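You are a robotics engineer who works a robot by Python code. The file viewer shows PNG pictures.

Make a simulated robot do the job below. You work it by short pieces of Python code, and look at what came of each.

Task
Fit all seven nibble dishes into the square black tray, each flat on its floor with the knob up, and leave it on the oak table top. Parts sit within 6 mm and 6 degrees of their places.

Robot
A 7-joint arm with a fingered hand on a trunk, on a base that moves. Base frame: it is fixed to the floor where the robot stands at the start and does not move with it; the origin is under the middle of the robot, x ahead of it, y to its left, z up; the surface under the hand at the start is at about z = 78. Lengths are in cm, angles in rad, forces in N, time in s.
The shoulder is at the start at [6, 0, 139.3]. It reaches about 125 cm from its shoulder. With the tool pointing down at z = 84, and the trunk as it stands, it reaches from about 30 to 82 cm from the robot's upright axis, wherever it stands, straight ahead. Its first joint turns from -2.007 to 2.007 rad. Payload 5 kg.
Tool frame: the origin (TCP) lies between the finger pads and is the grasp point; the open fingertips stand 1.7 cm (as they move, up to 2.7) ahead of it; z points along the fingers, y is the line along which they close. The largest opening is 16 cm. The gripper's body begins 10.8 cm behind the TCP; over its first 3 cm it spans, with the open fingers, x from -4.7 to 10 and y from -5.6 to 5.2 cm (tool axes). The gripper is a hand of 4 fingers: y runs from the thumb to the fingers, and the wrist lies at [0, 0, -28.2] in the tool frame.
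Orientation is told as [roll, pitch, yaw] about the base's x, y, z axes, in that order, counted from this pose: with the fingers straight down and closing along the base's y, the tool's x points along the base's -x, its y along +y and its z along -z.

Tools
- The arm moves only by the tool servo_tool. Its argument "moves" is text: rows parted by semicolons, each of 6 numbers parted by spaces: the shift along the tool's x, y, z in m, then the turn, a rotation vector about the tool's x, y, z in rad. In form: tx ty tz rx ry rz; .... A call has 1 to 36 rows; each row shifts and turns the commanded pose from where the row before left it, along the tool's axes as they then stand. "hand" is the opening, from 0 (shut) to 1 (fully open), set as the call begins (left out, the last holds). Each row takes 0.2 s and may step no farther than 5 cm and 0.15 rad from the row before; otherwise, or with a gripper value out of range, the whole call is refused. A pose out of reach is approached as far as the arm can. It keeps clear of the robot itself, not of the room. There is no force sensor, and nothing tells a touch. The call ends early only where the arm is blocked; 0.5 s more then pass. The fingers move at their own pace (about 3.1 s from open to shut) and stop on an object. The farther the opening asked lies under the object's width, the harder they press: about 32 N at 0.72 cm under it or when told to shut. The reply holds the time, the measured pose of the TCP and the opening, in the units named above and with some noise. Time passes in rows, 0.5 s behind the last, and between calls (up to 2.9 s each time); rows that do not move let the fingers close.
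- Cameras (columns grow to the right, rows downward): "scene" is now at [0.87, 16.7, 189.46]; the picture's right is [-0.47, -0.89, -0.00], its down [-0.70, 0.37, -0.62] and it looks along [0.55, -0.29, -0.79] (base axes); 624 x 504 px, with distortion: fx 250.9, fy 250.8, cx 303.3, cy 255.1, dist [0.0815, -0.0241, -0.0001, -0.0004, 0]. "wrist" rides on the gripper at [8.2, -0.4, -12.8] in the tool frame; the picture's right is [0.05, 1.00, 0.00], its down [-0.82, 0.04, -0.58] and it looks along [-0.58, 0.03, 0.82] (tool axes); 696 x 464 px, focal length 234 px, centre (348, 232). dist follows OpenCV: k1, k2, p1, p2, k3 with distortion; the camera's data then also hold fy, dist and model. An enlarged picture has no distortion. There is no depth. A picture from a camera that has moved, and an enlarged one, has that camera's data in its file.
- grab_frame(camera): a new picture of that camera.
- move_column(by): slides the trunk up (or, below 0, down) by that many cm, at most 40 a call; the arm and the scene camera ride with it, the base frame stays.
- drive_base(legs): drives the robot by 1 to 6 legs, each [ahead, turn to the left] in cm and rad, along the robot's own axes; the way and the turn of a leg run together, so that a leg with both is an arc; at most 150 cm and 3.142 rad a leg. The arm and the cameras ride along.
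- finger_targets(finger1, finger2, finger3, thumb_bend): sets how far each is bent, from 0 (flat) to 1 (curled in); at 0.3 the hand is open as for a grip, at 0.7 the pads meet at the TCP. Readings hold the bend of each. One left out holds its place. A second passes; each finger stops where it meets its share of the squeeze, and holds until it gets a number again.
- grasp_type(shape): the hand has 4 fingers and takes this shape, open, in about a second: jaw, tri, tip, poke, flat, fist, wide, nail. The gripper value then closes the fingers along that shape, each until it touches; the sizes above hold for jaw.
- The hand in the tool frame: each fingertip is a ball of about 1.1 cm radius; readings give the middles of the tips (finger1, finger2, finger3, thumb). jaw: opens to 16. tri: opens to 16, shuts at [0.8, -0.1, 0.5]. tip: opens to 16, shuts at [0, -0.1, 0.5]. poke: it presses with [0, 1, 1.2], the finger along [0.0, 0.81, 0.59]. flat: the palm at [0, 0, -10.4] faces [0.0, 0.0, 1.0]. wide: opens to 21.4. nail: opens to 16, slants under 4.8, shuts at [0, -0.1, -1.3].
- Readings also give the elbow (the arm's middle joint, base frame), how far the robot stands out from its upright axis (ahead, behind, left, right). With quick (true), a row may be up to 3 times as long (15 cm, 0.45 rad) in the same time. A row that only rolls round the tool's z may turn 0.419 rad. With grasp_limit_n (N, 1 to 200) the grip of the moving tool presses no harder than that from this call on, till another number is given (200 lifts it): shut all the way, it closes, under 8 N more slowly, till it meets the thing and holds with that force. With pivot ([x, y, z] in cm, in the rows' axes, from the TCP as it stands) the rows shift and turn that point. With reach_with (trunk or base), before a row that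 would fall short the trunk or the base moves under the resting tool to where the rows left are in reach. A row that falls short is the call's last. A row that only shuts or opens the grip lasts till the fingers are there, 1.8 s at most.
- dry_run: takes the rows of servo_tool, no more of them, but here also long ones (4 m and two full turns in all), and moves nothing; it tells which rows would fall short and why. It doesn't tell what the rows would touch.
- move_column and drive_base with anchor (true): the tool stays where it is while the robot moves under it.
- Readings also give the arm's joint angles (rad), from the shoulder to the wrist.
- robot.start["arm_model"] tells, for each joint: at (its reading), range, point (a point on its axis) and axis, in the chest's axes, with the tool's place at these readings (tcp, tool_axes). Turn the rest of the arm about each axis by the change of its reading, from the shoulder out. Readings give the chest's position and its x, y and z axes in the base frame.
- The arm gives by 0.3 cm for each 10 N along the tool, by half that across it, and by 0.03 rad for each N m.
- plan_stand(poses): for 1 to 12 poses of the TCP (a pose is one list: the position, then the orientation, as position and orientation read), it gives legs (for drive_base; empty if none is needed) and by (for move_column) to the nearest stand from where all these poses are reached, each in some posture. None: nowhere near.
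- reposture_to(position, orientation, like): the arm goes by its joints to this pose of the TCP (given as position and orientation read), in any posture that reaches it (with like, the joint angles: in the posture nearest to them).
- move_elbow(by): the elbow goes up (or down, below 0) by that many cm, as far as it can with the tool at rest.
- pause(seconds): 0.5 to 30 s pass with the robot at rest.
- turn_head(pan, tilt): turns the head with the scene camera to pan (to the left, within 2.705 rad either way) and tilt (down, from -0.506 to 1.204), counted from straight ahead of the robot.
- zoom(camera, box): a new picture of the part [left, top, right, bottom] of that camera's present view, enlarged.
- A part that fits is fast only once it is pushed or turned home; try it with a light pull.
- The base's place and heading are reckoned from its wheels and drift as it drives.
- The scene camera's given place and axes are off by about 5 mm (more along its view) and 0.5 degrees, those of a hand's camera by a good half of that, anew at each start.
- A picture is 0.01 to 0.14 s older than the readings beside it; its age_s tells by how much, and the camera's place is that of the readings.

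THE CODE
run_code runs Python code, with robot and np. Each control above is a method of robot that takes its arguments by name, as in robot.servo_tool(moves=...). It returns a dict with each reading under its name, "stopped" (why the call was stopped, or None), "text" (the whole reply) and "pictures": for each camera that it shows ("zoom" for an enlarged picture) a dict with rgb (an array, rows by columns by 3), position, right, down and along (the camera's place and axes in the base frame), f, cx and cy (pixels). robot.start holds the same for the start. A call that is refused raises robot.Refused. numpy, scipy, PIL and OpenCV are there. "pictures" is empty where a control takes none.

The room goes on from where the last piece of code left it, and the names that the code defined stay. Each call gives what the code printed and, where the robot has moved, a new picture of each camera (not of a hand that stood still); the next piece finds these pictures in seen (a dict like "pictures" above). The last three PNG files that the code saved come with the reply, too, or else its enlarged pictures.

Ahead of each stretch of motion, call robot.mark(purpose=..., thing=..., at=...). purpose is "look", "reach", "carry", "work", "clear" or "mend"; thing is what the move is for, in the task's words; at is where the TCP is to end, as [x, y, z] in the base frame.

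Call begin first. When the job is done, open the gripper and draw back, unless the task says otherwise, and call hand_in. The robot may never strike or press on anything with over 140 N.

Request:
begin()

```text
The code runs in /workdir/runs/start0.
time_s: 0.0
position: [49.11, -34.64, 99.63]
orientation: [0.001, -0.001, 0.0]
width: 16.0
shape: jaw
bend: [0.3, 0.3, 0.3, 0.3]
fingertips: [[3.0, 9.02, 0.74], [0.04, 9.03, 0.68], [-3.0, 8.99, 0.59], [0.06, -9.23, 0.35]]
joint angles: [0.784, 0.801, 0.127, 2.073, -0.33, 0.286, -1.948]
elbow: [34.21, -27.06, 170.95]
trunk travel left (down, up): [-74.8, 24.2]
robot x, y, heading: [0.33, -0.01, -0.0]
stands out: [55.4, 31.0, 35.0, 45.4]
chest position: [-0.03, -0.03, 139.26]
chest axes: [[1.0, 0.0, -0.0001], [0.0, 1.0, 0.0001], [0.0001, -0.0001, 1.0]]
head pan, tilt: [-0.483, 0.906]
at 0 s; pictures: scene, wrist
```

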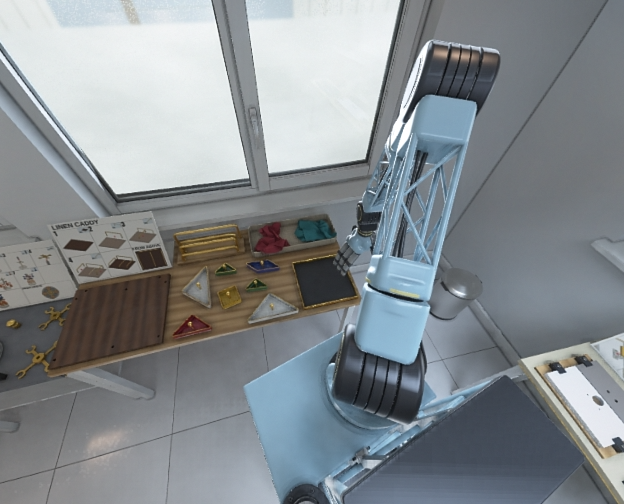

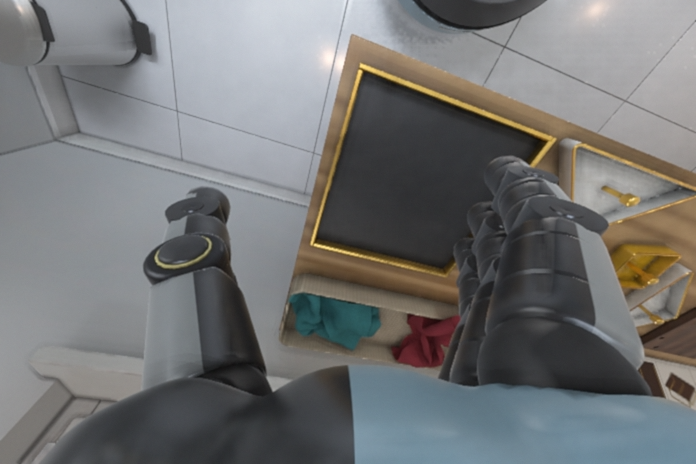

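```python
import pickle
from PIL import Image
print(robot.start.keys())
print(robot.start['arm_model'])
for k,p in robot.start['pictures'].items():
    print(k,{a:b for a,b in p.items() if a!='rgb'})
z=robot.zoom(camera='scene',box=[160,220,370,360])
print(z['text'])
p=z['pictures']['zoom']; print({a:b for a,b in p.items() if a!='rgb'},p['rgb'].shape)
z1=p
z=robot.zoom(camera='scene',box=[168,252,272,342]); z2=z['pictures']['zoom']
z=robot.zoom(camera='scene',box=[236,246,364,330]); z3=z['pictures']['zoom']
```

```text
dict_keys(['stopped', 'text', 'time_s', 'position', 'orientation', 'width', 'shape', 'bend', 'fingertips', 'joint angles', 'elbow', 'trunk travel left (down, up)', 'robot x, y, heading', 'stands out', 'chest position', 'chest axes', 'head pan, tilt', 'pictures', 'arm_model'])
{'at': [0.78418, 0.80093, 0.12793, 2.07293, -0.33039, 0.28641, -1.94779], 'range': [[-1.95477, 1.95477], [-0.31416, 2.70526], [-2.56563, 2.56563], [0.03491, 2.56563], [-2.86234, 2.86234], [-2.00713, 2.00713], [-3.00197, 3.00197]], 'point': [[5.99, 0.01, -9.99], [5.99, 0.02, 0.01], [13.6, -7.58, 10.43], [33.86, -27.01, 31.68], [40.87, -31.3, 18.69], [49.1, -34.56, -11.36], [49.1, -34.56, -18.36]], 'axis': [[0.0001, -0.0001, -1.0], [0.7063, 0.7079, 0.0], [0.5083, -0.5071, 0.6961], [0.6376, 0.7649, 0.0916], [0.2628, -0.1042, -0.9592], [0.3682, 0.9297, -0.0001], [0.0001, -0.0001, -1.0]], 'slides': [False, False, False, False, False, False, False], 'tcp': [49.1, -34.56, -39.54], 'tool_axes': [[-1.0, 0.0001, -0.0001], [0.0001, 1.0, -0.0001], [0.0001, -0.0001, -1.0]]}
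scene {'position': array([  0.87,  16.7 , 189.46]), 'right': array([-4.650e-01, -8.853e-01, -1.000e-04]), 'down': array([-0.6968,  0.366 , -0.6169]), 'along': array([ 0.5462, -0.2868, -0.787 ]), 'f': 250.9, 'cx': 303.3, 'cy': 255.1, 'fy': 250.8, 'dist': array([ 0.0815, -0.0241, -0.0001, -0.0004,  0.    ]), 'model': 'radial', 'age_s': 0.042}
wrist {'position': array([ 41.07, -35.05, 112.42]), 'right': array([-0.0516,  0.9987,  0.0013]), 'down': array([0.8163, 0.0414, 0.5761]), 'along': array([ 0.5754,  0.0307, -0.8173]), 'f': 234.2, 'cx': 348.0, 'cy': 232.0, 'age_s': 0.048}
3.03 times; it has an f, cx and cy of its own
{'position': array([  0.87,  16.7 , 189.46]), 'right': array([-4.650e-01, -8.853e-01, -1.000e-04]), 'down': array([-0.6968,  0.366 , -0.6169]), 'along': array([ 0.5462, -0.2868, -0.787 ]), 'f': 759.7, 'cx': 423.2, 'cy': 147.9, 'age_s': 0.042} (503, 624, 3)
at 0 s; pictures: 002_zoom.png, 003_zoom.png, 004_zoom.png
```

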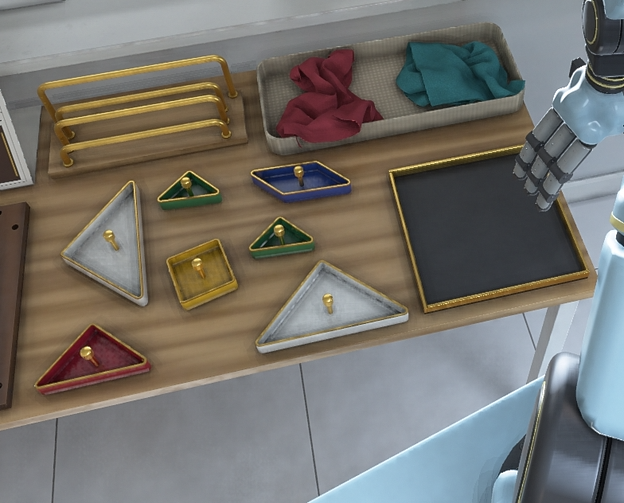

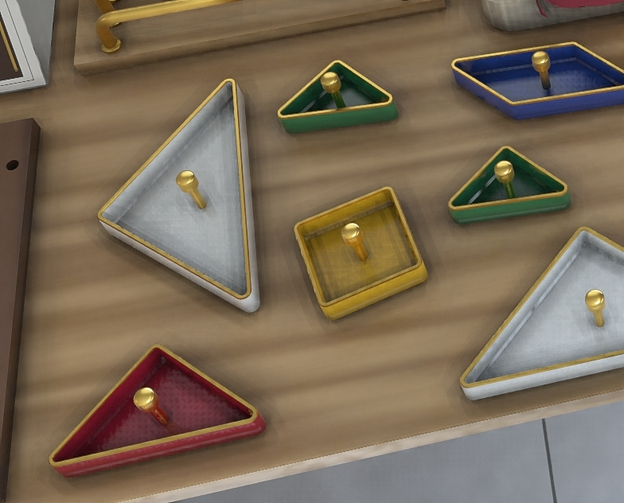

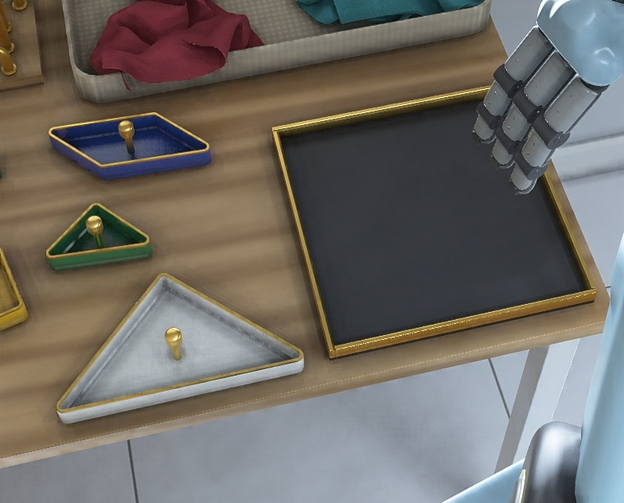

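```python
import cv2
def ray(p,u,v):
    if 'dist' in p and p['dist'] is not None:
        K=np.array([[p['f'],0,p['cx']],[0,p.get('fy',p['f']),p['cy']],[0,0,1]])
        x,y=cv2.undistortPoints(np.array([[[u,v]]],float),K,np.array(p['dist']))[0,0]
    else:
        x=(u-p['cx'])/p['f']; y=(v-p['cy'])/p['f']
    d=np.array(p['along'])+x*np.array(p['right'])+y*np.array(p['down'])
    return d/np.linalg.norm(d)
def bp(p,u,v,z):
    d=ray(p,u,v); o=np.array(p['position']); return o+d*(z-o[2])/d[2]
def proj(p,X):
    X=np.atleast_2d(X)-np.array(p['position'])
    w=X@np.array(p['along'])
    return np.c_[p['cx']+p['f']*(X@np.array(p['right']))/w, p['cy']+p['f']*(X@np.array(p['down']))/w]
def tri(obs):
    A=np.zeros((3,3));b=np.zeros(3)
    for p,u,v in obs:
        d=ray(p,u,v);M=np.eye(3)-np.outer(d,d);A+=M;b+=M@np.array(p['position'])
    X=np.linalg.solve(A,b)
    res=[np.linalg.norm(np.cross(X-np.array(p['position']),ray(p,u,v))) for p,u,v in obs]
    return X,res
def zm(cam,box):
    return robot.zoom(camera=cam,box=box)['pictures']['zoom']
w1=zm('wrist',[290,30,590,290])
w2=zm('wrist',[546,120,696,240])
w3=zm('wrist',[576,230,696,350])
for w in (w1,w2,w3): print({a:b for a,b in w.items() if a!='rgb'},w['rgb'].shape)
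```

```text
{'position': array([ 41.07, -35.05, 112.42]), 'right': array([-0.0516,  0.9987,  0.0013]), 'down': array([0.8163, 0.0414, 0.5761]), 'along': array([ 0.5754,  0.0307, -0.8173]), 'f': 418.0, 'cx': 183.8, 'cy': 360.5, 'age_s': 0.048} (464, 696, 3)
{'position': array([ 41.07, -35.05, 112.42]), 'right': array([-0.0516,  0.9987,  0.0013]), 'down': array([0.8163, 0.0414, 0.5761]), 'along': array([ 0.5754,  0.0307, -0.8173]), 'f': 905.6, 'cx': -649.6, 'cy': 433.1, 'age_s': 0.048} (464, 696, 3)
{'position': array([ 41.07, -35.05, 112.42]), 'right': array([-0.0516,  0.9987,  0.0013]), 'down': array([0.8163, 0.0414, 0.5761]), 'along': array([ 0.5754,  0.0307, -0.8173]), 'f': 905.6, 'cx': -649.6, 'cy': 7.7, 'age_s': 0.048} (464, 696, 3)
at 0 s; pictures: 005_zoom.png, 006_zoom.png, 007_zoom.png
```

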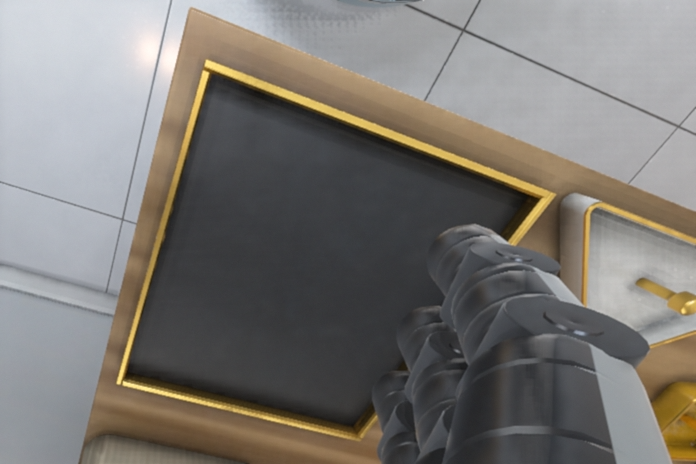

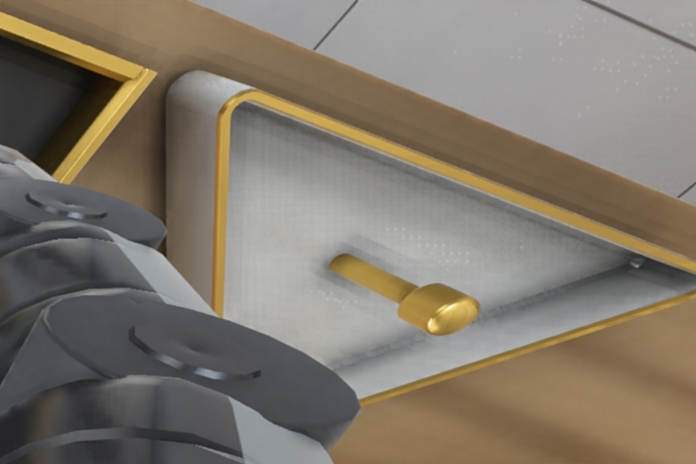

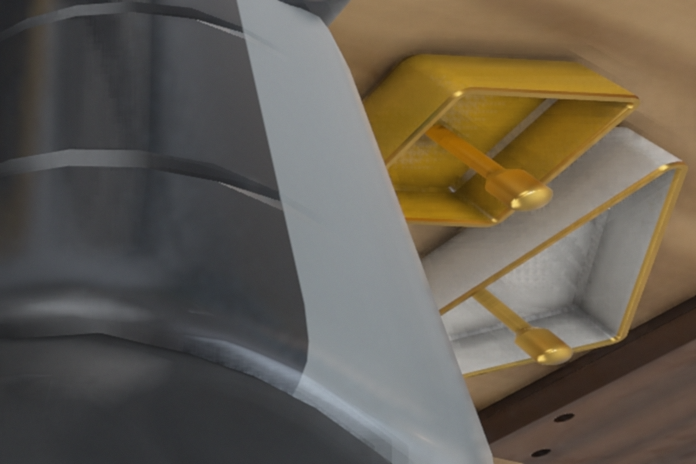

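```python
np.set_printoptions(precision=2,suppress=True,linewidth=150)
for n,o in dict(nl=[(z3,331,350),(w1,556,194)],nr=[(z3,596,291),(w1,206,60)],fl=[(z3,272,129),(w1,361,440)],
   knobW=[(z3,173,334),(w2,453,315)],knobY=[(z2,351,231),(w3,532,198)],knobW2=[(z2,187,178),(w3,555,355)],
   baseW=[(z3,177,358),(w2,340,264)], rimW=[(z3,302,356),(w2,230,97)], tabcorner=[(z3,606,335),(w1,190,8)]).items():
    print(n,*tri(o))
for z in (79.5,80):
  print([bp(w1,u,v,z) for u,v in [(206,60),(556,194),(361,440),(117,384)]])
  print([bp(z3,u,v,z) for u,v in [(596,291),(331,350),(272,129)]])
```

```text
nl [47.4  -8.29 81.63] [np.float64(0.31541928516175033), np.float64(0.31541928516175244)]
nr [ 40.71 -33.77  82.93] [np.float64(0.022218480208889113), np.float64(0.02221848020889131)]
fl [ 73.32 -14.59  81.24] [np.float64(0.7386285192107084), np.float64(0.7386285192107229)]
knobW [54.51  4.75 84.09] [np.float64(0.47801287380413315), np.float64(0.4780128738041111)]
knobY [69.76 20.63 83.88] [np.float64(0.5606768479890402), np.float64(0.5606768479890474)]
knobW2 [81.43 31.71 83.84] [np.float64(0.6093563738572165), np.float64(0.6093563738572353)]
baseW [54.5   4.88 79.49] [np.float64(0.3324754129500773), np.float64(0.33247541295009003)]
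rimW [48.04 -5.52 81.75] [np.float64(0.3492843761077293), np.float64(0.34928437610772745)]
tabcorner [ 38.14 -34.63  77.17] [np.float64(0.19793338450531298), np.float64(0.19793338450532277)]
[array([ 40.69, -33.61,  79.5 ]), array([47.5, -6.6, 79.5]), array([ 74.06, -13.55,  79.5 ]), array([ 67.47, -40.36,  79.5 ])]
[array([ 41.98, -35.41,  79.5 ]), array([48.66, -8.74, 79.5 ]), array([ 75.36, -15.42,  79.5 ])]
[array([ 40.7 , -33.63,  80.  ]), array([47.4 , -7.04, 80.  ]), array([ 73.56, -13.87,  80.  ]), array([ 67.07, -40.28,  80.  ])]
[array([ 41.79, -35.17,  80.  ]), array([48.44, -8.63, 80.  ]), array([ 75.02, -15.27,  80.  ])]
at 0 s; pictures: none, as the robot has not moved
```

```python
S={}
cent=dict(WA=(271,308),WB=(198,288),R=(192,326),Y=(230,298),GA=(256,285),GB=(225,269),B=(263,265),T=(325,281))
for k,(u,v) in cent.items():
    S[k]=zm('scene',[u-52,v-42,u+52,v+42])
def ortho(p,x0,x1,y0,y1,z,s=20):
    # image: up=+x, left=+y
    xs=x1-np.arange(int((x1-x0)*s))/s; ys=y1-np.arange(int((y1-y0)*s))/s
    X,Y=np.meshgrid(xs,ys,indexing='ij')
    P=np.c_[X.ravel(),Y.ravel(),np.full(X.size,z)]
    uv=proj(p,P).astype(np.float32)
    return cv2.remap(p['rgb'],uv[:,0].reshape(X.shape),uv[:,1].reshape(X.shape),cv2.INTER_CUBIC)
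acc=None
for k,p in S.items():
    o=ortho(p,35,100,-45,55,81,12).astype(float)
    m=(o.sum(2)>0).astype(np.uint8); m=cv2.erode(m,np.ones((7,7)))[...,None]
    acc=(o*m,m.astype(float)) if acc is None else (acc[0]+o*m,acc[1]+m)
o=(acc[0]/np.maximum(acc[1],1)).astype(np.uint8)
for x in range(40,100,10):
    cv2.line(o,(0,(100-x)*12),(20,(100-x)*12),(255,255,0));cv2.putText(o,str(x),(22,(100-x)*12),0,.5,(255,255,0))
for y in range(-40,55,10):
    cv2.line(o,((55-y)*12,0),((55-y)*12,20),(255,255,0));cv2.putText(o,str(y),((55-y)*12,34),0,.5,(255,255,0))
Image.fromarray(o).save('o.png')
Image.fromarray(np.vstack([np.hstack([S['WA']['rgb'],S['T']['rgb']]),np.hstack([S['B']['rgb'],S['R']['rgb']])])).save('s.png')
print(S['T']['f'])
```

```text
1509.3
at 0 s; pictures: o.png, s.png
```

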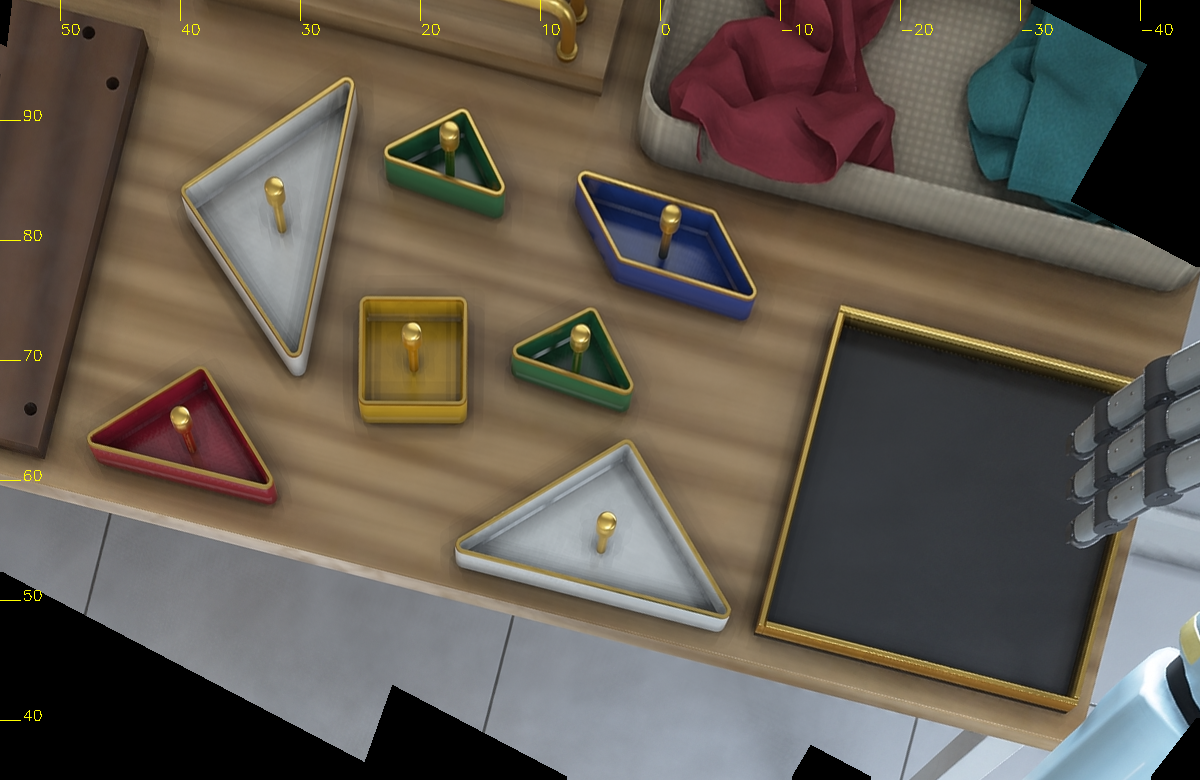

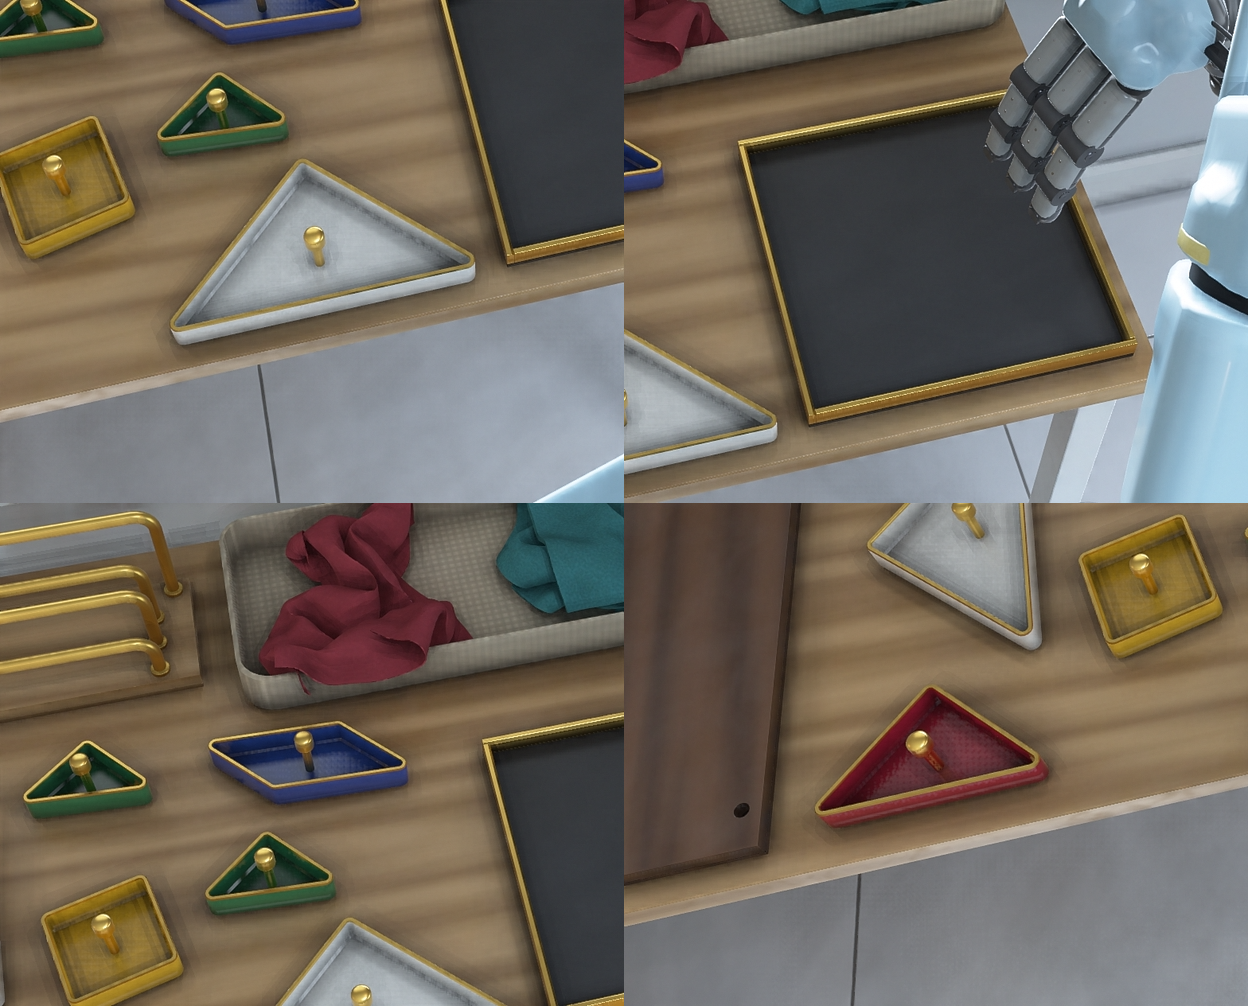

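```python
from scipy.ndimage import map_coordinates, gaussian_filter
from scipy.optimize import least_squares
from scipy.spatial.transform import Rotation as Rot
def px2w(u,v): return np.array([100-v/12,55-u/12])
init=dict(WA=[(452,551),(733,620),(628,436)],WB=[(180,188),(298,364),(353,72)],R=[(84,441),(276,492),(203,366)],
 Y=[(361,403),(466,403),(466,298),(361,298)],GA=[(508,356),(636,395),(594,306)],GB=[(381,155),(508,197),(464,107)],
 B=[(576,171),(620,263),(760,302),(714,211)],T=[(761,625),(1077,700),(1155,388),(843,311)])
init={k:np.array([px2w(*q) for q in v]) for k,v in init.items()}
def samp(p,P):
    uv=proj(p,P.reshape(-1,3))
    im=p['rgb'].astype(float)
    return np.stack([map_coordinates(im[...,c],[uv[:,1],uv[:,0]],order=1,cval=np.nan) for c in range(3)],-1).reshape(P.shape)
ims=[]
for k,V in init.items():
    if k=='T':continue
    c=V.mean(0)
    o=ortho(S[k],c[0]-8,c[0]+8,c[1]-8,c[1]+8,81,25)
    ims.append(o)
ims.append(np.zeros_like(ims[0]))
ims=[cv2.resize(i,(400,400)) for i in ims]
Image.fromarray(np.vstack([np.hstack(ims[:4]),np.hstack(ims[4:])])).save('o.png')
```

```text
at 0 s; pictures: o.png
```

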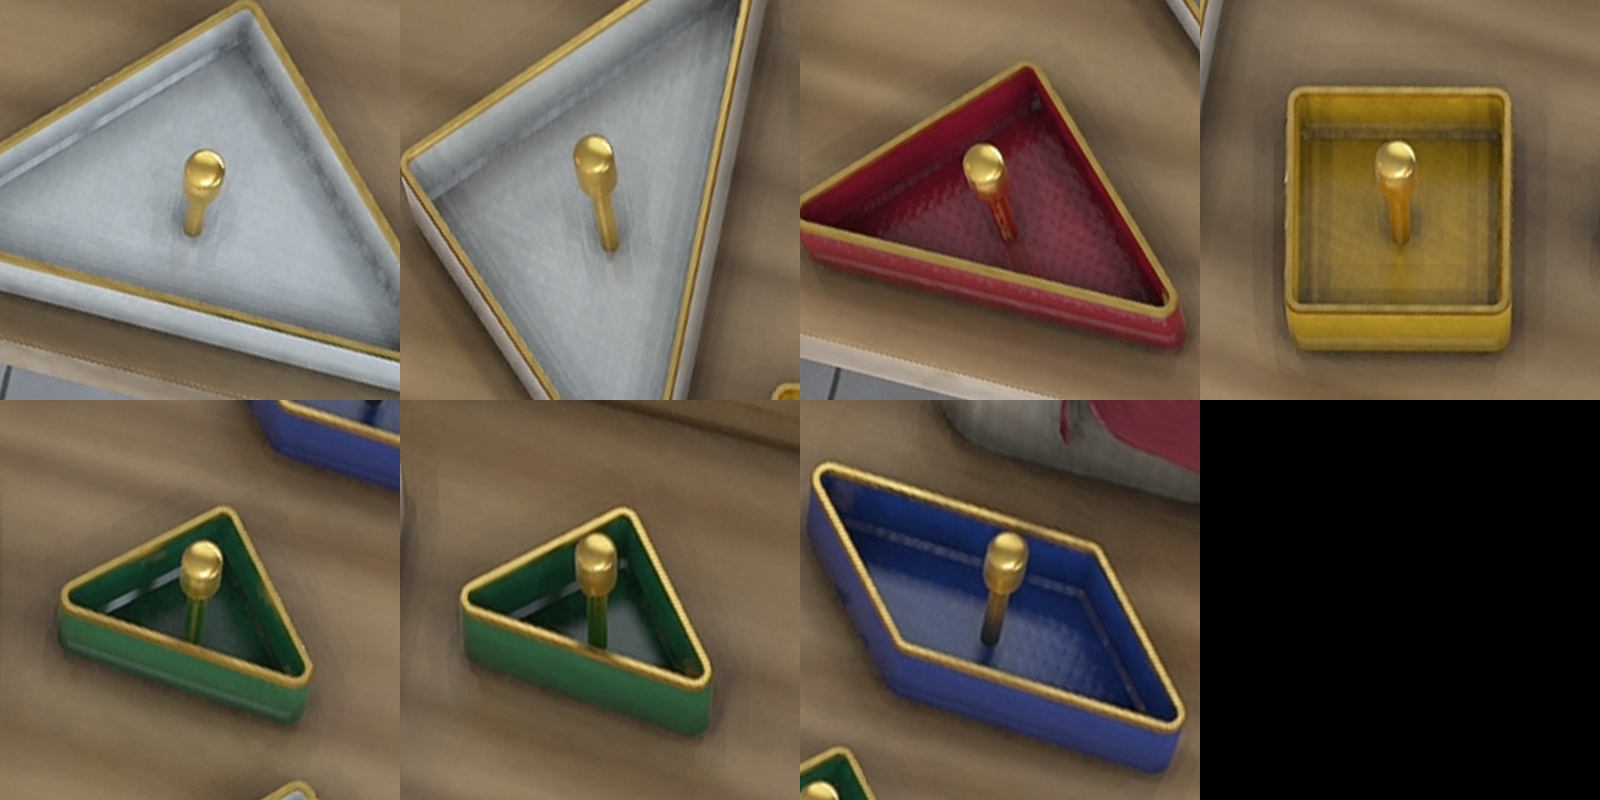

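```python
def gold(c,k=None):
    if k=='Y': return (c[...,0]+c[...,1])/2+0.5*c[...,2]
    return np.minimum(c[...,0],1.2*c[...,1])-0.8*c[...,2]
def ccw(V):
    V=np.array(V);a=sum(V[i-1,0]*V[i,1]-V[i,0]*V[i-1,1] for i in range(len(V)))
    return V if a>0 else V[::-1]
def edgepts(p,a,b,z,k,w=0.6,n=30,m=0.15):
    t=(b-a)/np.linalg.norm(b-a); nn=np.array([t[1],-t[0]])
    ss=np.linspace(m,1-m,n); oo=np.arange(-w-.4,w+.401,0.02)
    P=a+ss[:,None,None]*(b-a)+oo[None,:,None]*nn
    al=[gold(samp(p,np.concatenate([P+d*t,np.full(P.shape[:2]+(1,),z)],-1)),k) for d in (-.1,-.05,0,.05,.1)]
    g=np.mean(al,0)
    out=[]
    for i in range(n):
        if np.isnan(g[i]).any(): continue
        s=gaussian_filter(g[i],4)
        r=s[15:-15]-np.maximum(s[:-30],s[30:])*.5-np.minimum(s[:-30],s[30:])*.5
        j=np.argmax(r[5:-5])+5
        if r[j]>10: out.append(P[i,j+15])
    return np.array(out)
def fitline(Q):
    w=np.ones(len(Q))
    for it in range(10):
        c=(Q*w[:,None]).sum(0)/w.sum(); d=np.linalg.svd((Q-c)*np.sqrt(w)[:,None])[2][0]
        r=(Q-c)@np.array([d[1],-d[0]]); w=1/(1+(r/0.03)**2)
    return c,d,np.median(abs(r))
def isect(l1,l2):
    t=np.linalg.solve(np.c_[l1[1],-l2[1]],l2[0]-l1[0]); return l1[0]+t[0]*l1[1]
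fitV={};EP={}
for k,V in init.items():
    V=ccw(V)
    for it in range(2):
        E=[edgepts(S[k],V[i],V[(i+1)%len(V)],81,k) for i in range(len(V))]
        L=[fitline(e) for e in E]
        V=np.array([isect(L[i-1],L[i]) for i in range(len(V))])
    fitV[k]=V;EP[k]=E
    D=np.roll(V,-1,0)-V
    print(k,'c',V.mean(0),'len',np.linalg.norm(D,axis=1),'ang',np.degrees(np.arctan2(D[:,1],D[:,0])),'res',np.array([l[2] for l in L]),[len(e) for e in E]); print(V.tolist().__repr__()[:0],V.ravel())
```

```text
WA c [55.4   4.73] len [24.68 17.4  17.57] ang [-104.01   30.61  120.83] res [0. 0. 0.] [30, 30, 30]
 [54.39 17.74 48.41 -6.2  63.39  2.66]
WB c [82.62 31.88] len [17.51 24.94 17.56] ang [-146.49  -11.25  124.16] res [0. 0. 0.] [30, 30, 30]
 [84.2  39.95 69.6  30.28 94.06 25.42]
R c [64.   39.48] len [17.17 12.21 12.15] ang [-103.77   31.2   121.57] res [0. 0. 0.] [30, 30, 30]
 [63.24 48.49 59.15 31.81 69.6  38.14]
Y c [70.86 20.62] len [8.68 8.69 8.66 8.69] ang [-90.38  -0.48  89.61 179.35] res [0. 0. 0. 0.] [30, 30, 30, 30]
 [66.55 25.   66.49 16.32 75.18 16.25 75.24 24.9 ]
GA c [70.68  6.82] len [11.77  8.37  8.32] ang [-108.47   26.54  116.9 ] res [0.   0.01 0.  ] [30, 30, 30]
 [70.67 13.01 66.94  1.85 74.43  5.59]
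GB c [87.26 17.53] len [11.71  8.37  8.32] ang [-108.6    26.15  117.05] res [0.01 0.   0.  ] [30, 30, 30]
 [87.24 23.7  83.51 12.6  91.02 16.29]
B c [80.41 -0.55] len [ 8.5  12.28  8.46 12.28] ang [-152.57 -106.9    27.63   72.9 ] res [0. 0. 0. 0.] [30, 30, 30, 30]
 [85.97  7.28 78.43  3.36 74.86 -8.39 82.36 -4.46]
T c [ 57.98 -24.89] len [26.91 26.99 27.04 27.04] ang [-104.24  -14.58   75.66  165.68] res [0.   0.01 0.   0.  ] [30, 20, 30, 30]
 [ 48.21  -8.48  41.59 -34.56  67.71 -41.36  74.41 -15.16]
at 0 s; pictures: none, as the robot has not moved
```

```python
for i in range(4):
    r=robot.grab_frame(camera='wrist'); p=r['pictures']['wrist']
    print(r.keys() if i==0 else '',p['position'],np.round(p['along'],4).tolist(),np.round(p['right'],4).tolist())
D0=np.diag([-1.,1,-1])
def Rof(o): return Rot.from_euler('xyz',o).as_matrix()@D0
def Ryaw(deg): return Rof([0,0,np.radians(deg)])
def rows_between(P,R,poses):
    out=[]
    for Q,Rq in poses:
        t=R.T@(np.array(Q)-P)/100; w=Rot.from_matrix(R.T@Rq).as_rotvec()
        out.append(' '.join('%.6f'%v for v in np.r_[t,w])); P,R=np.array(Q),Rq
    return '; '.join(out)
P0=np.array(robot.start['position']);R0=Rof(robot.start['orientation'])
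for nm,q,y in [('WB',(82,32,83.5),0),('GB',(87,18,83.5),0),('GB',(87,18,92),-90),('WB',(82,32,92),0)]:
    r=robot.dry_run(moves=rows_between(P0,R0,[((q[0],q[1],95),Ryaw(y)),(q,Ryaw(y))])); print(nm,r['text'])
print(robot.plan_stand(poses=[[87,18,83.5,0,0,0],[82,32,92,0,0,0],[50,-23,83.5,0,0,0]])['text'])
```

```text
dict_keys(['stopped', 'text', 'taken', 'pictures']) [ 41.07 -35.05 112.42] [0.5754, 0.0307, -0.8173] [-0.0516, 0.9987, 0.0013]
 [ 41.07 -35.05 112.42] [0.5754, 0.0307, -0.8173] [-0.0516, 0.9987, 0.0013]
 [ 41.07 -35.05 112.42] [0.5754, 0.0307, -0.8173] [-0.0516, 0.9987, 0.0013]
 [ 41.07 -35.05 112.42] [0.5754, 0.0307, -0.8173] [-0.0516, 0.9987, 0.0013]
WB every row is in reach
fingertips at the last pose, as now bent (base frame): [[79.0, 41.0, 82.8], [82.0, 41.0, 82.8], [85.0, 41.0, 82.8], [82.0, 22.8, 83.1]]
GB every row is in reach
fingertips at the last pose, as now bent (base frame): [[84.0, 27.0, 82.8], [87.0, 27.0, 82.8], [90.0, 27.0, 82.8], [87.0, 8.8, 83.1]]
GB every row is in reach
fingertips at the last pose, as now bent (base frame): [[96.0, 21.1, 91.3], [96.0, 18.1, 91.3], [96.0, 15.1, 91.3], [77.8, 18.1, 91.6]]
WB every row is in reach
fingertips at the last pose, as now bent (base frame): [[79.0, 41.1, 91.3], [82.0, 41.1, 91.3], [85.0, 41.1, 91.3], [82.0, 22.9, 91.6]]
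legs: [[7.5, 0.0]]
by: -10.0
at 0 s; pictures: scene, wrist
```

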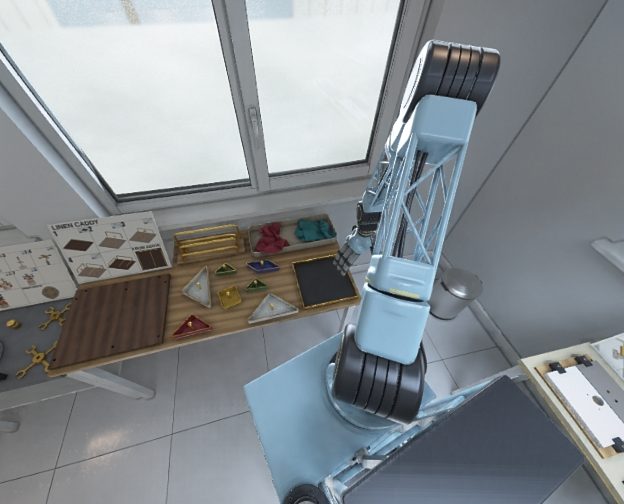

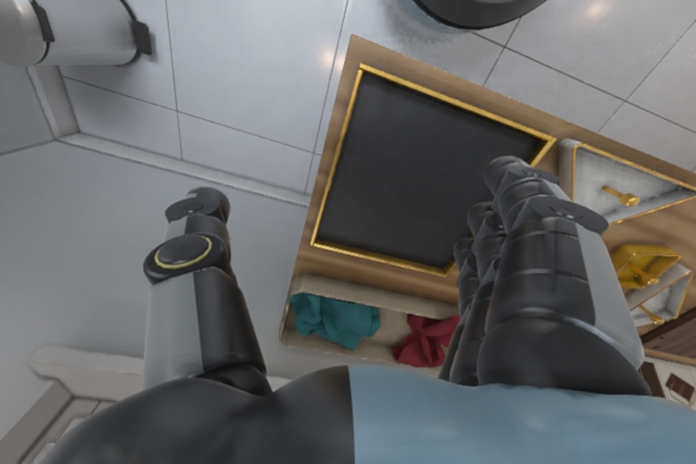

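```python
import time
def mosaic(n=4):
    W,H=696//n,464//n; big=np.zeros((464*n,696*n,3),np.uint8)
    for i in range(n):
        for j in range(n):
            p=zm('wrist',[j*W,i*H,(j+1)*W,(i+1)*H]); big[i*464:(i+1)*464,j*696:(j+1)*696]=p['rgb']
            if i==0 and j==0: q=dict(p)
    q['rgb']=big; q['cx']-=.5; q['cy']-=.5
    return q
t=time.time(); M0=mosaic(); print(time.time()-t,M0['f'],M0['cx'],M0['cy'])
M0['rd']={k:v for k,v in robot.start.items() if k not in('pictures',)}
views=[M0]
robot.mark(purpose='reach',thing='large white nibble dish',at=[54.8,4.8,84])
r=robot.grasp_type(shape='tip'); print(r['text'])
Image.fromarray(cv2.resize(M0['rgb'],None,fx=.5,fy=.5,interpolation=cv2.INTER_AREA)).save('m.png')
```

```text
8.185476541519165 936.8 1391.5 927.5
time_s: 0.9
position: [49.11, -34.64, 99.63]
orientation: [0.001, -0.001, 0.0]
width: 16.0
shape: tip
bend: [0.02, 0.3, 0.02, 0.25]
fingertips: [[2.95, 12.41, -1.34], [0.04, 9.03, 0.68], [-2.99, 12.39, -1.37], [-0.01, -9.32, 0.39]]
joint angles: [0.785, 0.801, 0.127, 2.073, -0.33, 0.286, -1.948]
elbow: [34.21, -27.06, 170.95]
trunk travel left (down, up): [-74.8, 24.2]
robot x, y, heading: [0.33, -0.01, -0.0]
stands out: [55.4, 31.0, 35.0, 45.4]
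chest position: [-0.03, -0.04, 139.26]
chest axes: [[1.0, 0.0, -0.0001], [0.0, 1.0, 0.0001], [0.0001, -0.0001, 1.0]]
head pan, tilt: [-0.483, 0.906]
at 1 s; pictures: scene, wrist, m.png
```

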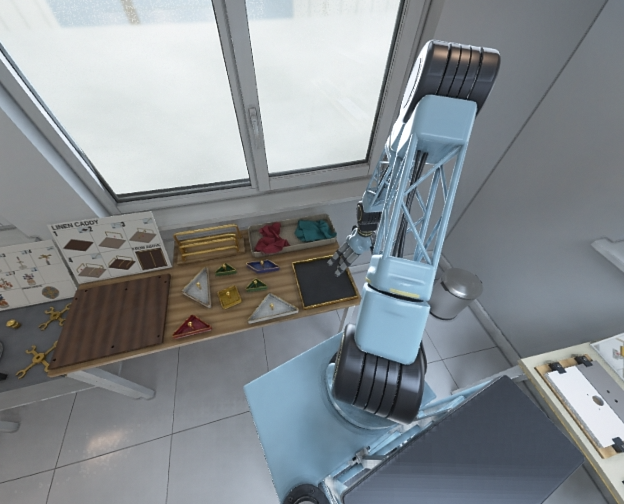

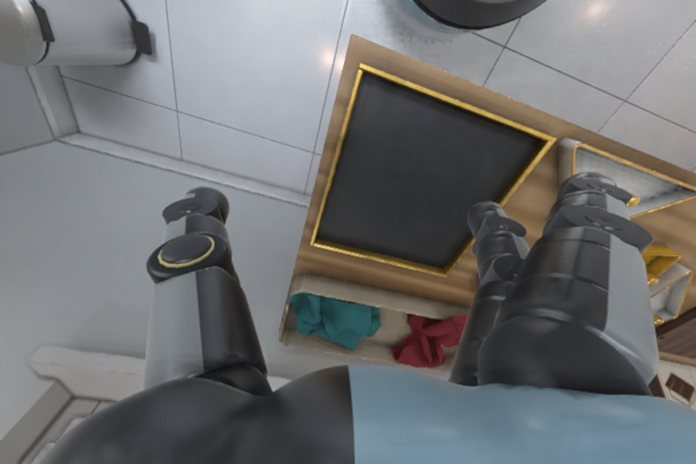

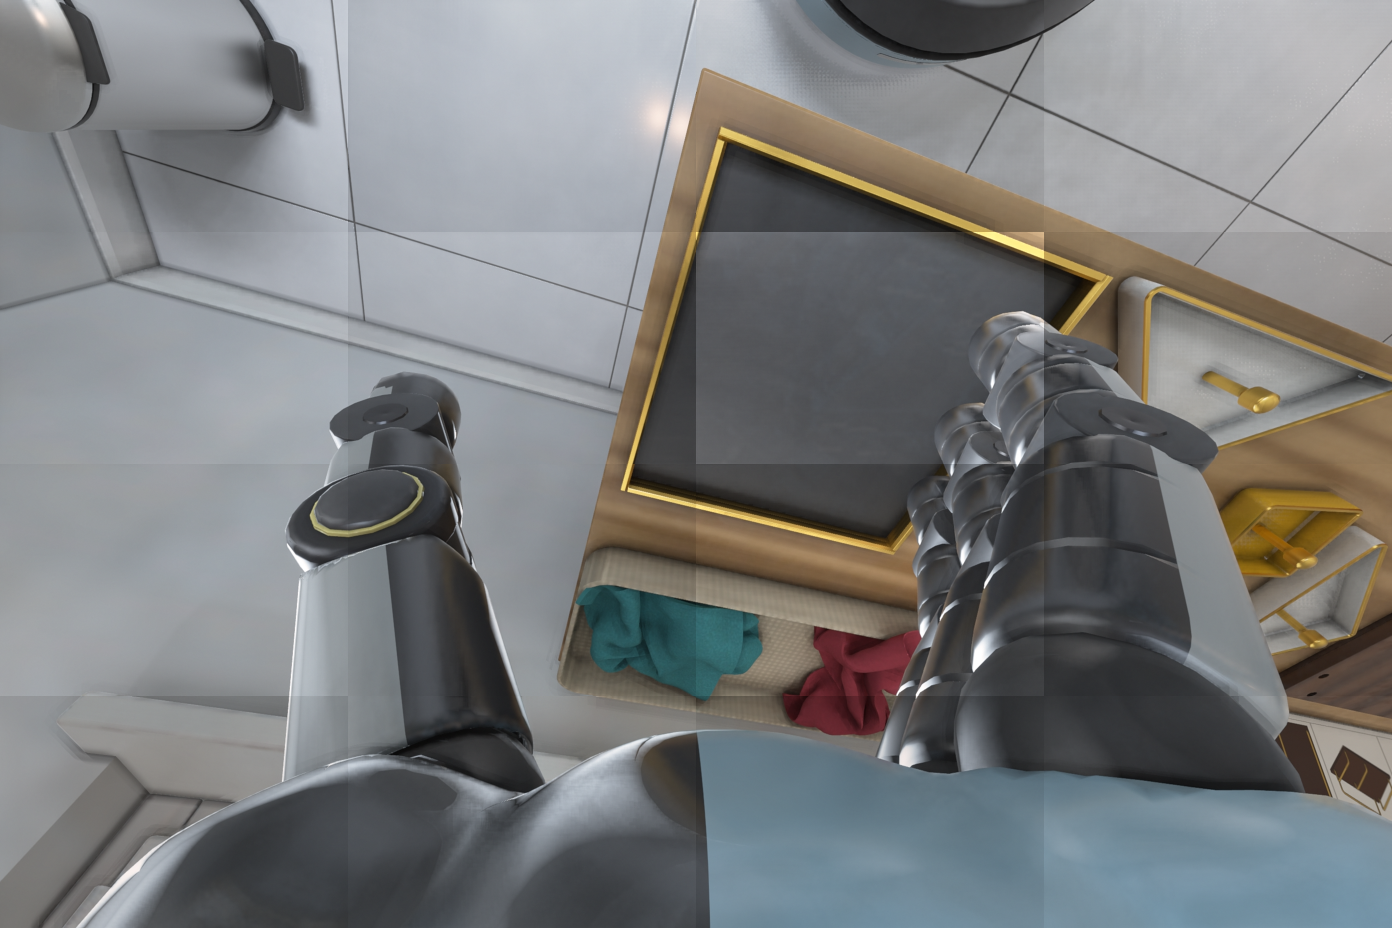

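```python
def mosaic(n=4):
    base=robot.grab_frame(camera='wrist')['pictures']['wrist']['rgb'].astype(float)
    W,H=696//n,464//n; big=np.zeros((464*n,696*n,3),np.uint8)
    for i in range(n):
        for j in range(n):
            p=zm('wrist',[j*W,i*H,(j+1)*W,(i+1)*H])
            g=base[i*H:(i+1)*H,j*W:(j+1)*W].mean((0,1))/p['rgb'].mean((0,1))
            big[i*464:(i+1)*464,j*696:(j+1)*696]=np.clip(p['rgb']*g,0,255)
            if i==0 and j==0: q=dict(p)
    q['rgb']=big; q['cx']-=.5; q['cy']-=.5
    q['rd']={k:v for k,v in last.items() if k not in('pictures','text')}
    return q
def show(M,name='m.png',s=.5): Image.fromarray(cv2.resize(M['rgb'],None,fx=s,fy=s,interpolation=cv2.INTER_AREA)).save(name)
cmd=np.array([49.11,-34.64,99.63,0.0])   # x y z yaw(deg)
def path(way,vmax=4.2,wmax=7.8,acc=1.3,vend=None,blend=0):
    # way: list of (x,y,z,yaw); corners are rounded; trapezoid speed
    W=np.array(way,float)
    sc=np.array([1,1,1,vmax/wmax])
    if blend>0 and len(W)>2:
        pts=[W[0]]
        for i in range(1,len(W)-1):
            a,b,c=W[i-1],W[i],W[i+1]
            la,lc=np.linalg.norm((a-b)*sc),np.linalg.norm((c-b)*sc)
            bl=blend if np.isscalar(blend) else blend
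            pa=b+(a-b)*min(bl/la,0.5); pc=b+(c-b)*min(2.5*bl/lc,0.5) if i==1 else b+(c-b)*min(bl/lc,0.5)
            if i>1: pa=b+(a-b)*min(2.5*bl/la,0.5)
            for t in np.linspace(0,1,12): pts.append((1-t)**2*pa+2*t*(1-t)*b+t*t*pc)
        pts.append(W[-1]); W=np.array(pts)
    dW=np.diff(W,axis=0)
    seg=np.maximum(np.linalg.norm(dW[:,:3],axis=1),abs(dW[:,3])*vmax/wmax)+1e-9
    s=np.r_[0,np.cumsum(seg)];L=s[-1]
    n=1
    while True:
        i=np.arange(n); v=np.minimum(vmax,np.minimum(acc*(i+.7),acc*(n-1-i+.5)))
        if v.sum()>=L: break
        n+=1
    u=np.cumsum(v)*L/v.sum()
    return np.stack([np.interp(u,s,W[:,k]) for k in range(4)],1)
def run(pts,**kw):
    global cmd,last
    pts=np.atleast_2d(pts)
    mv=rows_between(cmd[:3],Ryaw(cmd[3]),[(q[:3],Ryaw(q[3])) for q in pts])
    r=robot.servo_tool(moves=mv,**kw); last=r; cmd=pts[-1].copy()
    print('rows',len(pts),'cmd',cmd,'pos',r['position'],'ori(deg)',np.degrees(r['orientation']),'w',r['width'],'stopped',r['stopped'])
    print('  tips',r['fingertips'][1],r['fingertips'][3],'j',r['joint angles'],'chest',r['chest position'])
    return r
robot.mark(purpose='reach',thing='large white nibble dish',at=[54.8,4.8,84])
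r=run(path([cmd,(54.8,4.6,90.5,-14.3)]),hand=0.27)
M1=mosaic(); views.append(M1); show(M1)
```

```text
rows 13 cmd [ 54.8   4.6  90.5 -14.3] pos [54.93, 4.52, 90.54] ori(deg) [  0.17  -0.06 -14.15] w 4.43 stopped None
  tips [-0.01, 3.21, 0.53] [-0.01, -3.58, 0.33] j [-0.093, 0.953, 0.0, 2.155, 0.024, 0.03, -1.253] chest [-0.03, 0.01, 139.26]
at 4 s; pictures: scene, wrist, m.png
```

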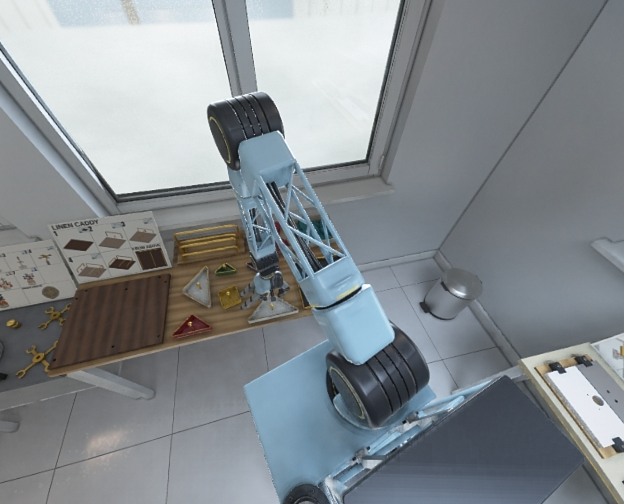

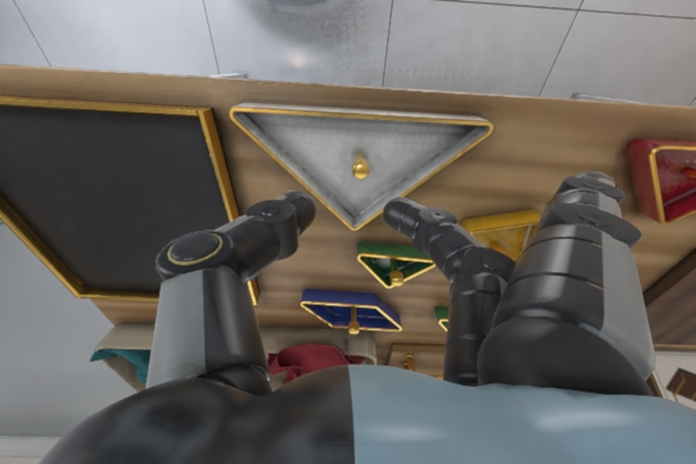

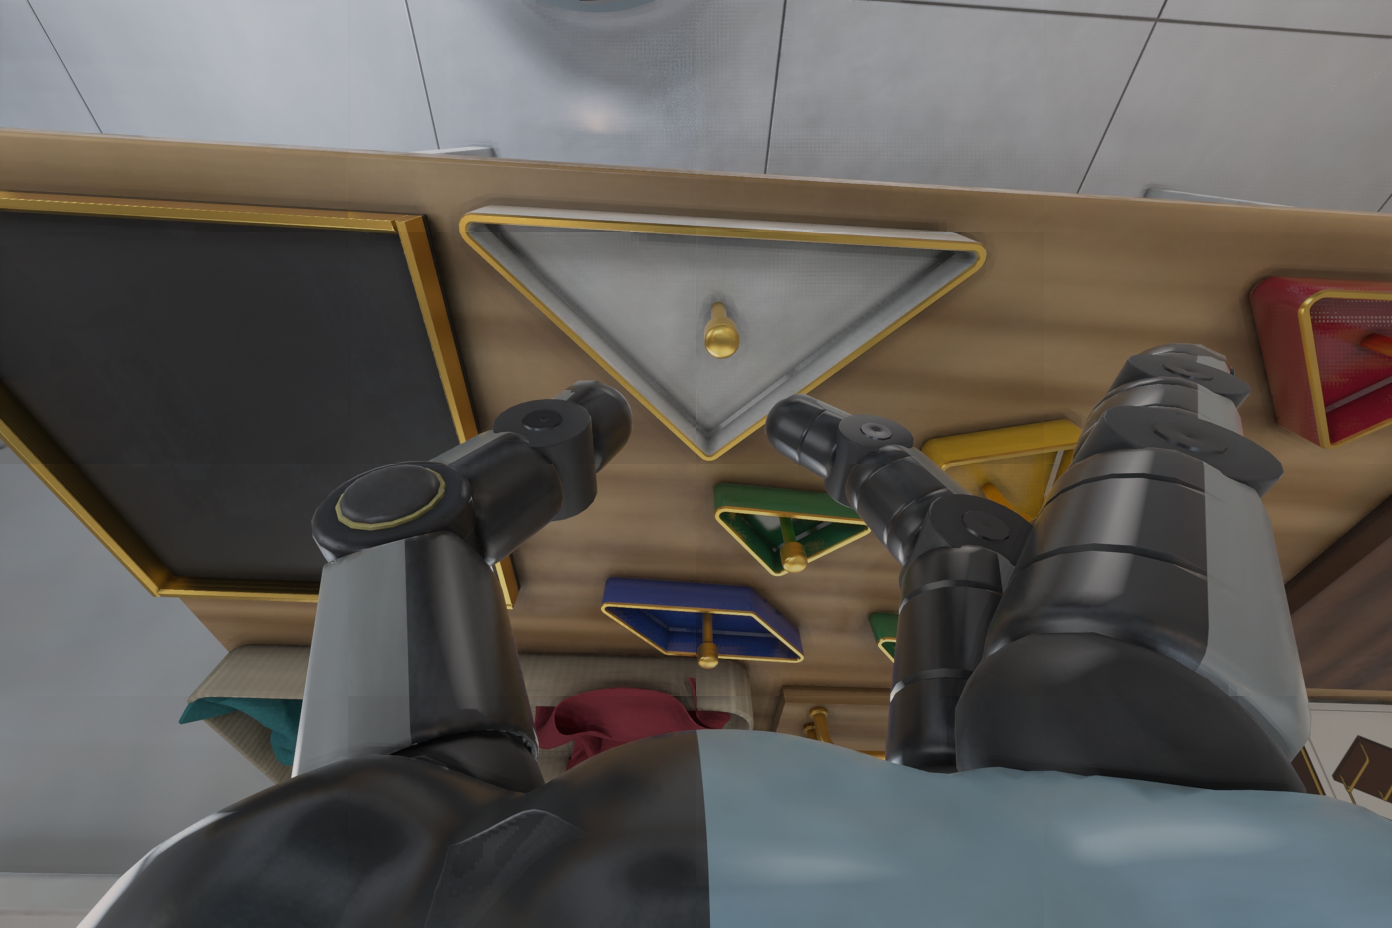

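```python
def crop(M,u0,v0,u1,v1,s=2,grid=20,gain=1.4):
    c=cv2.resize(np.clip(M['rgb'][v0:v1,u0:u1]*float(gain),0,255).astype(np.uint8),None,fx=s,fy=s,interpolation=cv2.INTER_CUBIC)
    for u in range((u0//grid+1)*grid,u1,grid):
        x=int((u-u0+.5)*s);cv2.line(c,(x,0),(x,6),(0,255,255))
        if u%(grid*2)==0: cv2.putText(c,str(u),(x-15,18),0,.35,(0,255,255))
    for v in range((v0//grid+1)*grid,v1,grid):
        y=int((v-v0+.5)*s);cv2.line(c,(0,y),(6,y),(0,255,255))
        if v%(grid*2)==0: cv2.putText(c,str(v),(8,y+4),0,.35,(0,255,255))
    return c
a=crop(M1,720,380,1060,580,3);b=crop(M1,1350,570,1550,770,3)
Image.fromarray(np.hstack([a,b])).save('a.png')
a=crop(M0,2130,510,2400,710,3,gain=1);b=crop(M0,2370,690,2600,890,3,gain=1)
Image.fromarray(np.hstack([a,b])).save('b.png')
Image.fromarray(crop(M1,1050,720,1750,1020,2)).save('c.png')
```

```text
at 4 s; pictures: a.png, b.png, c.png
```

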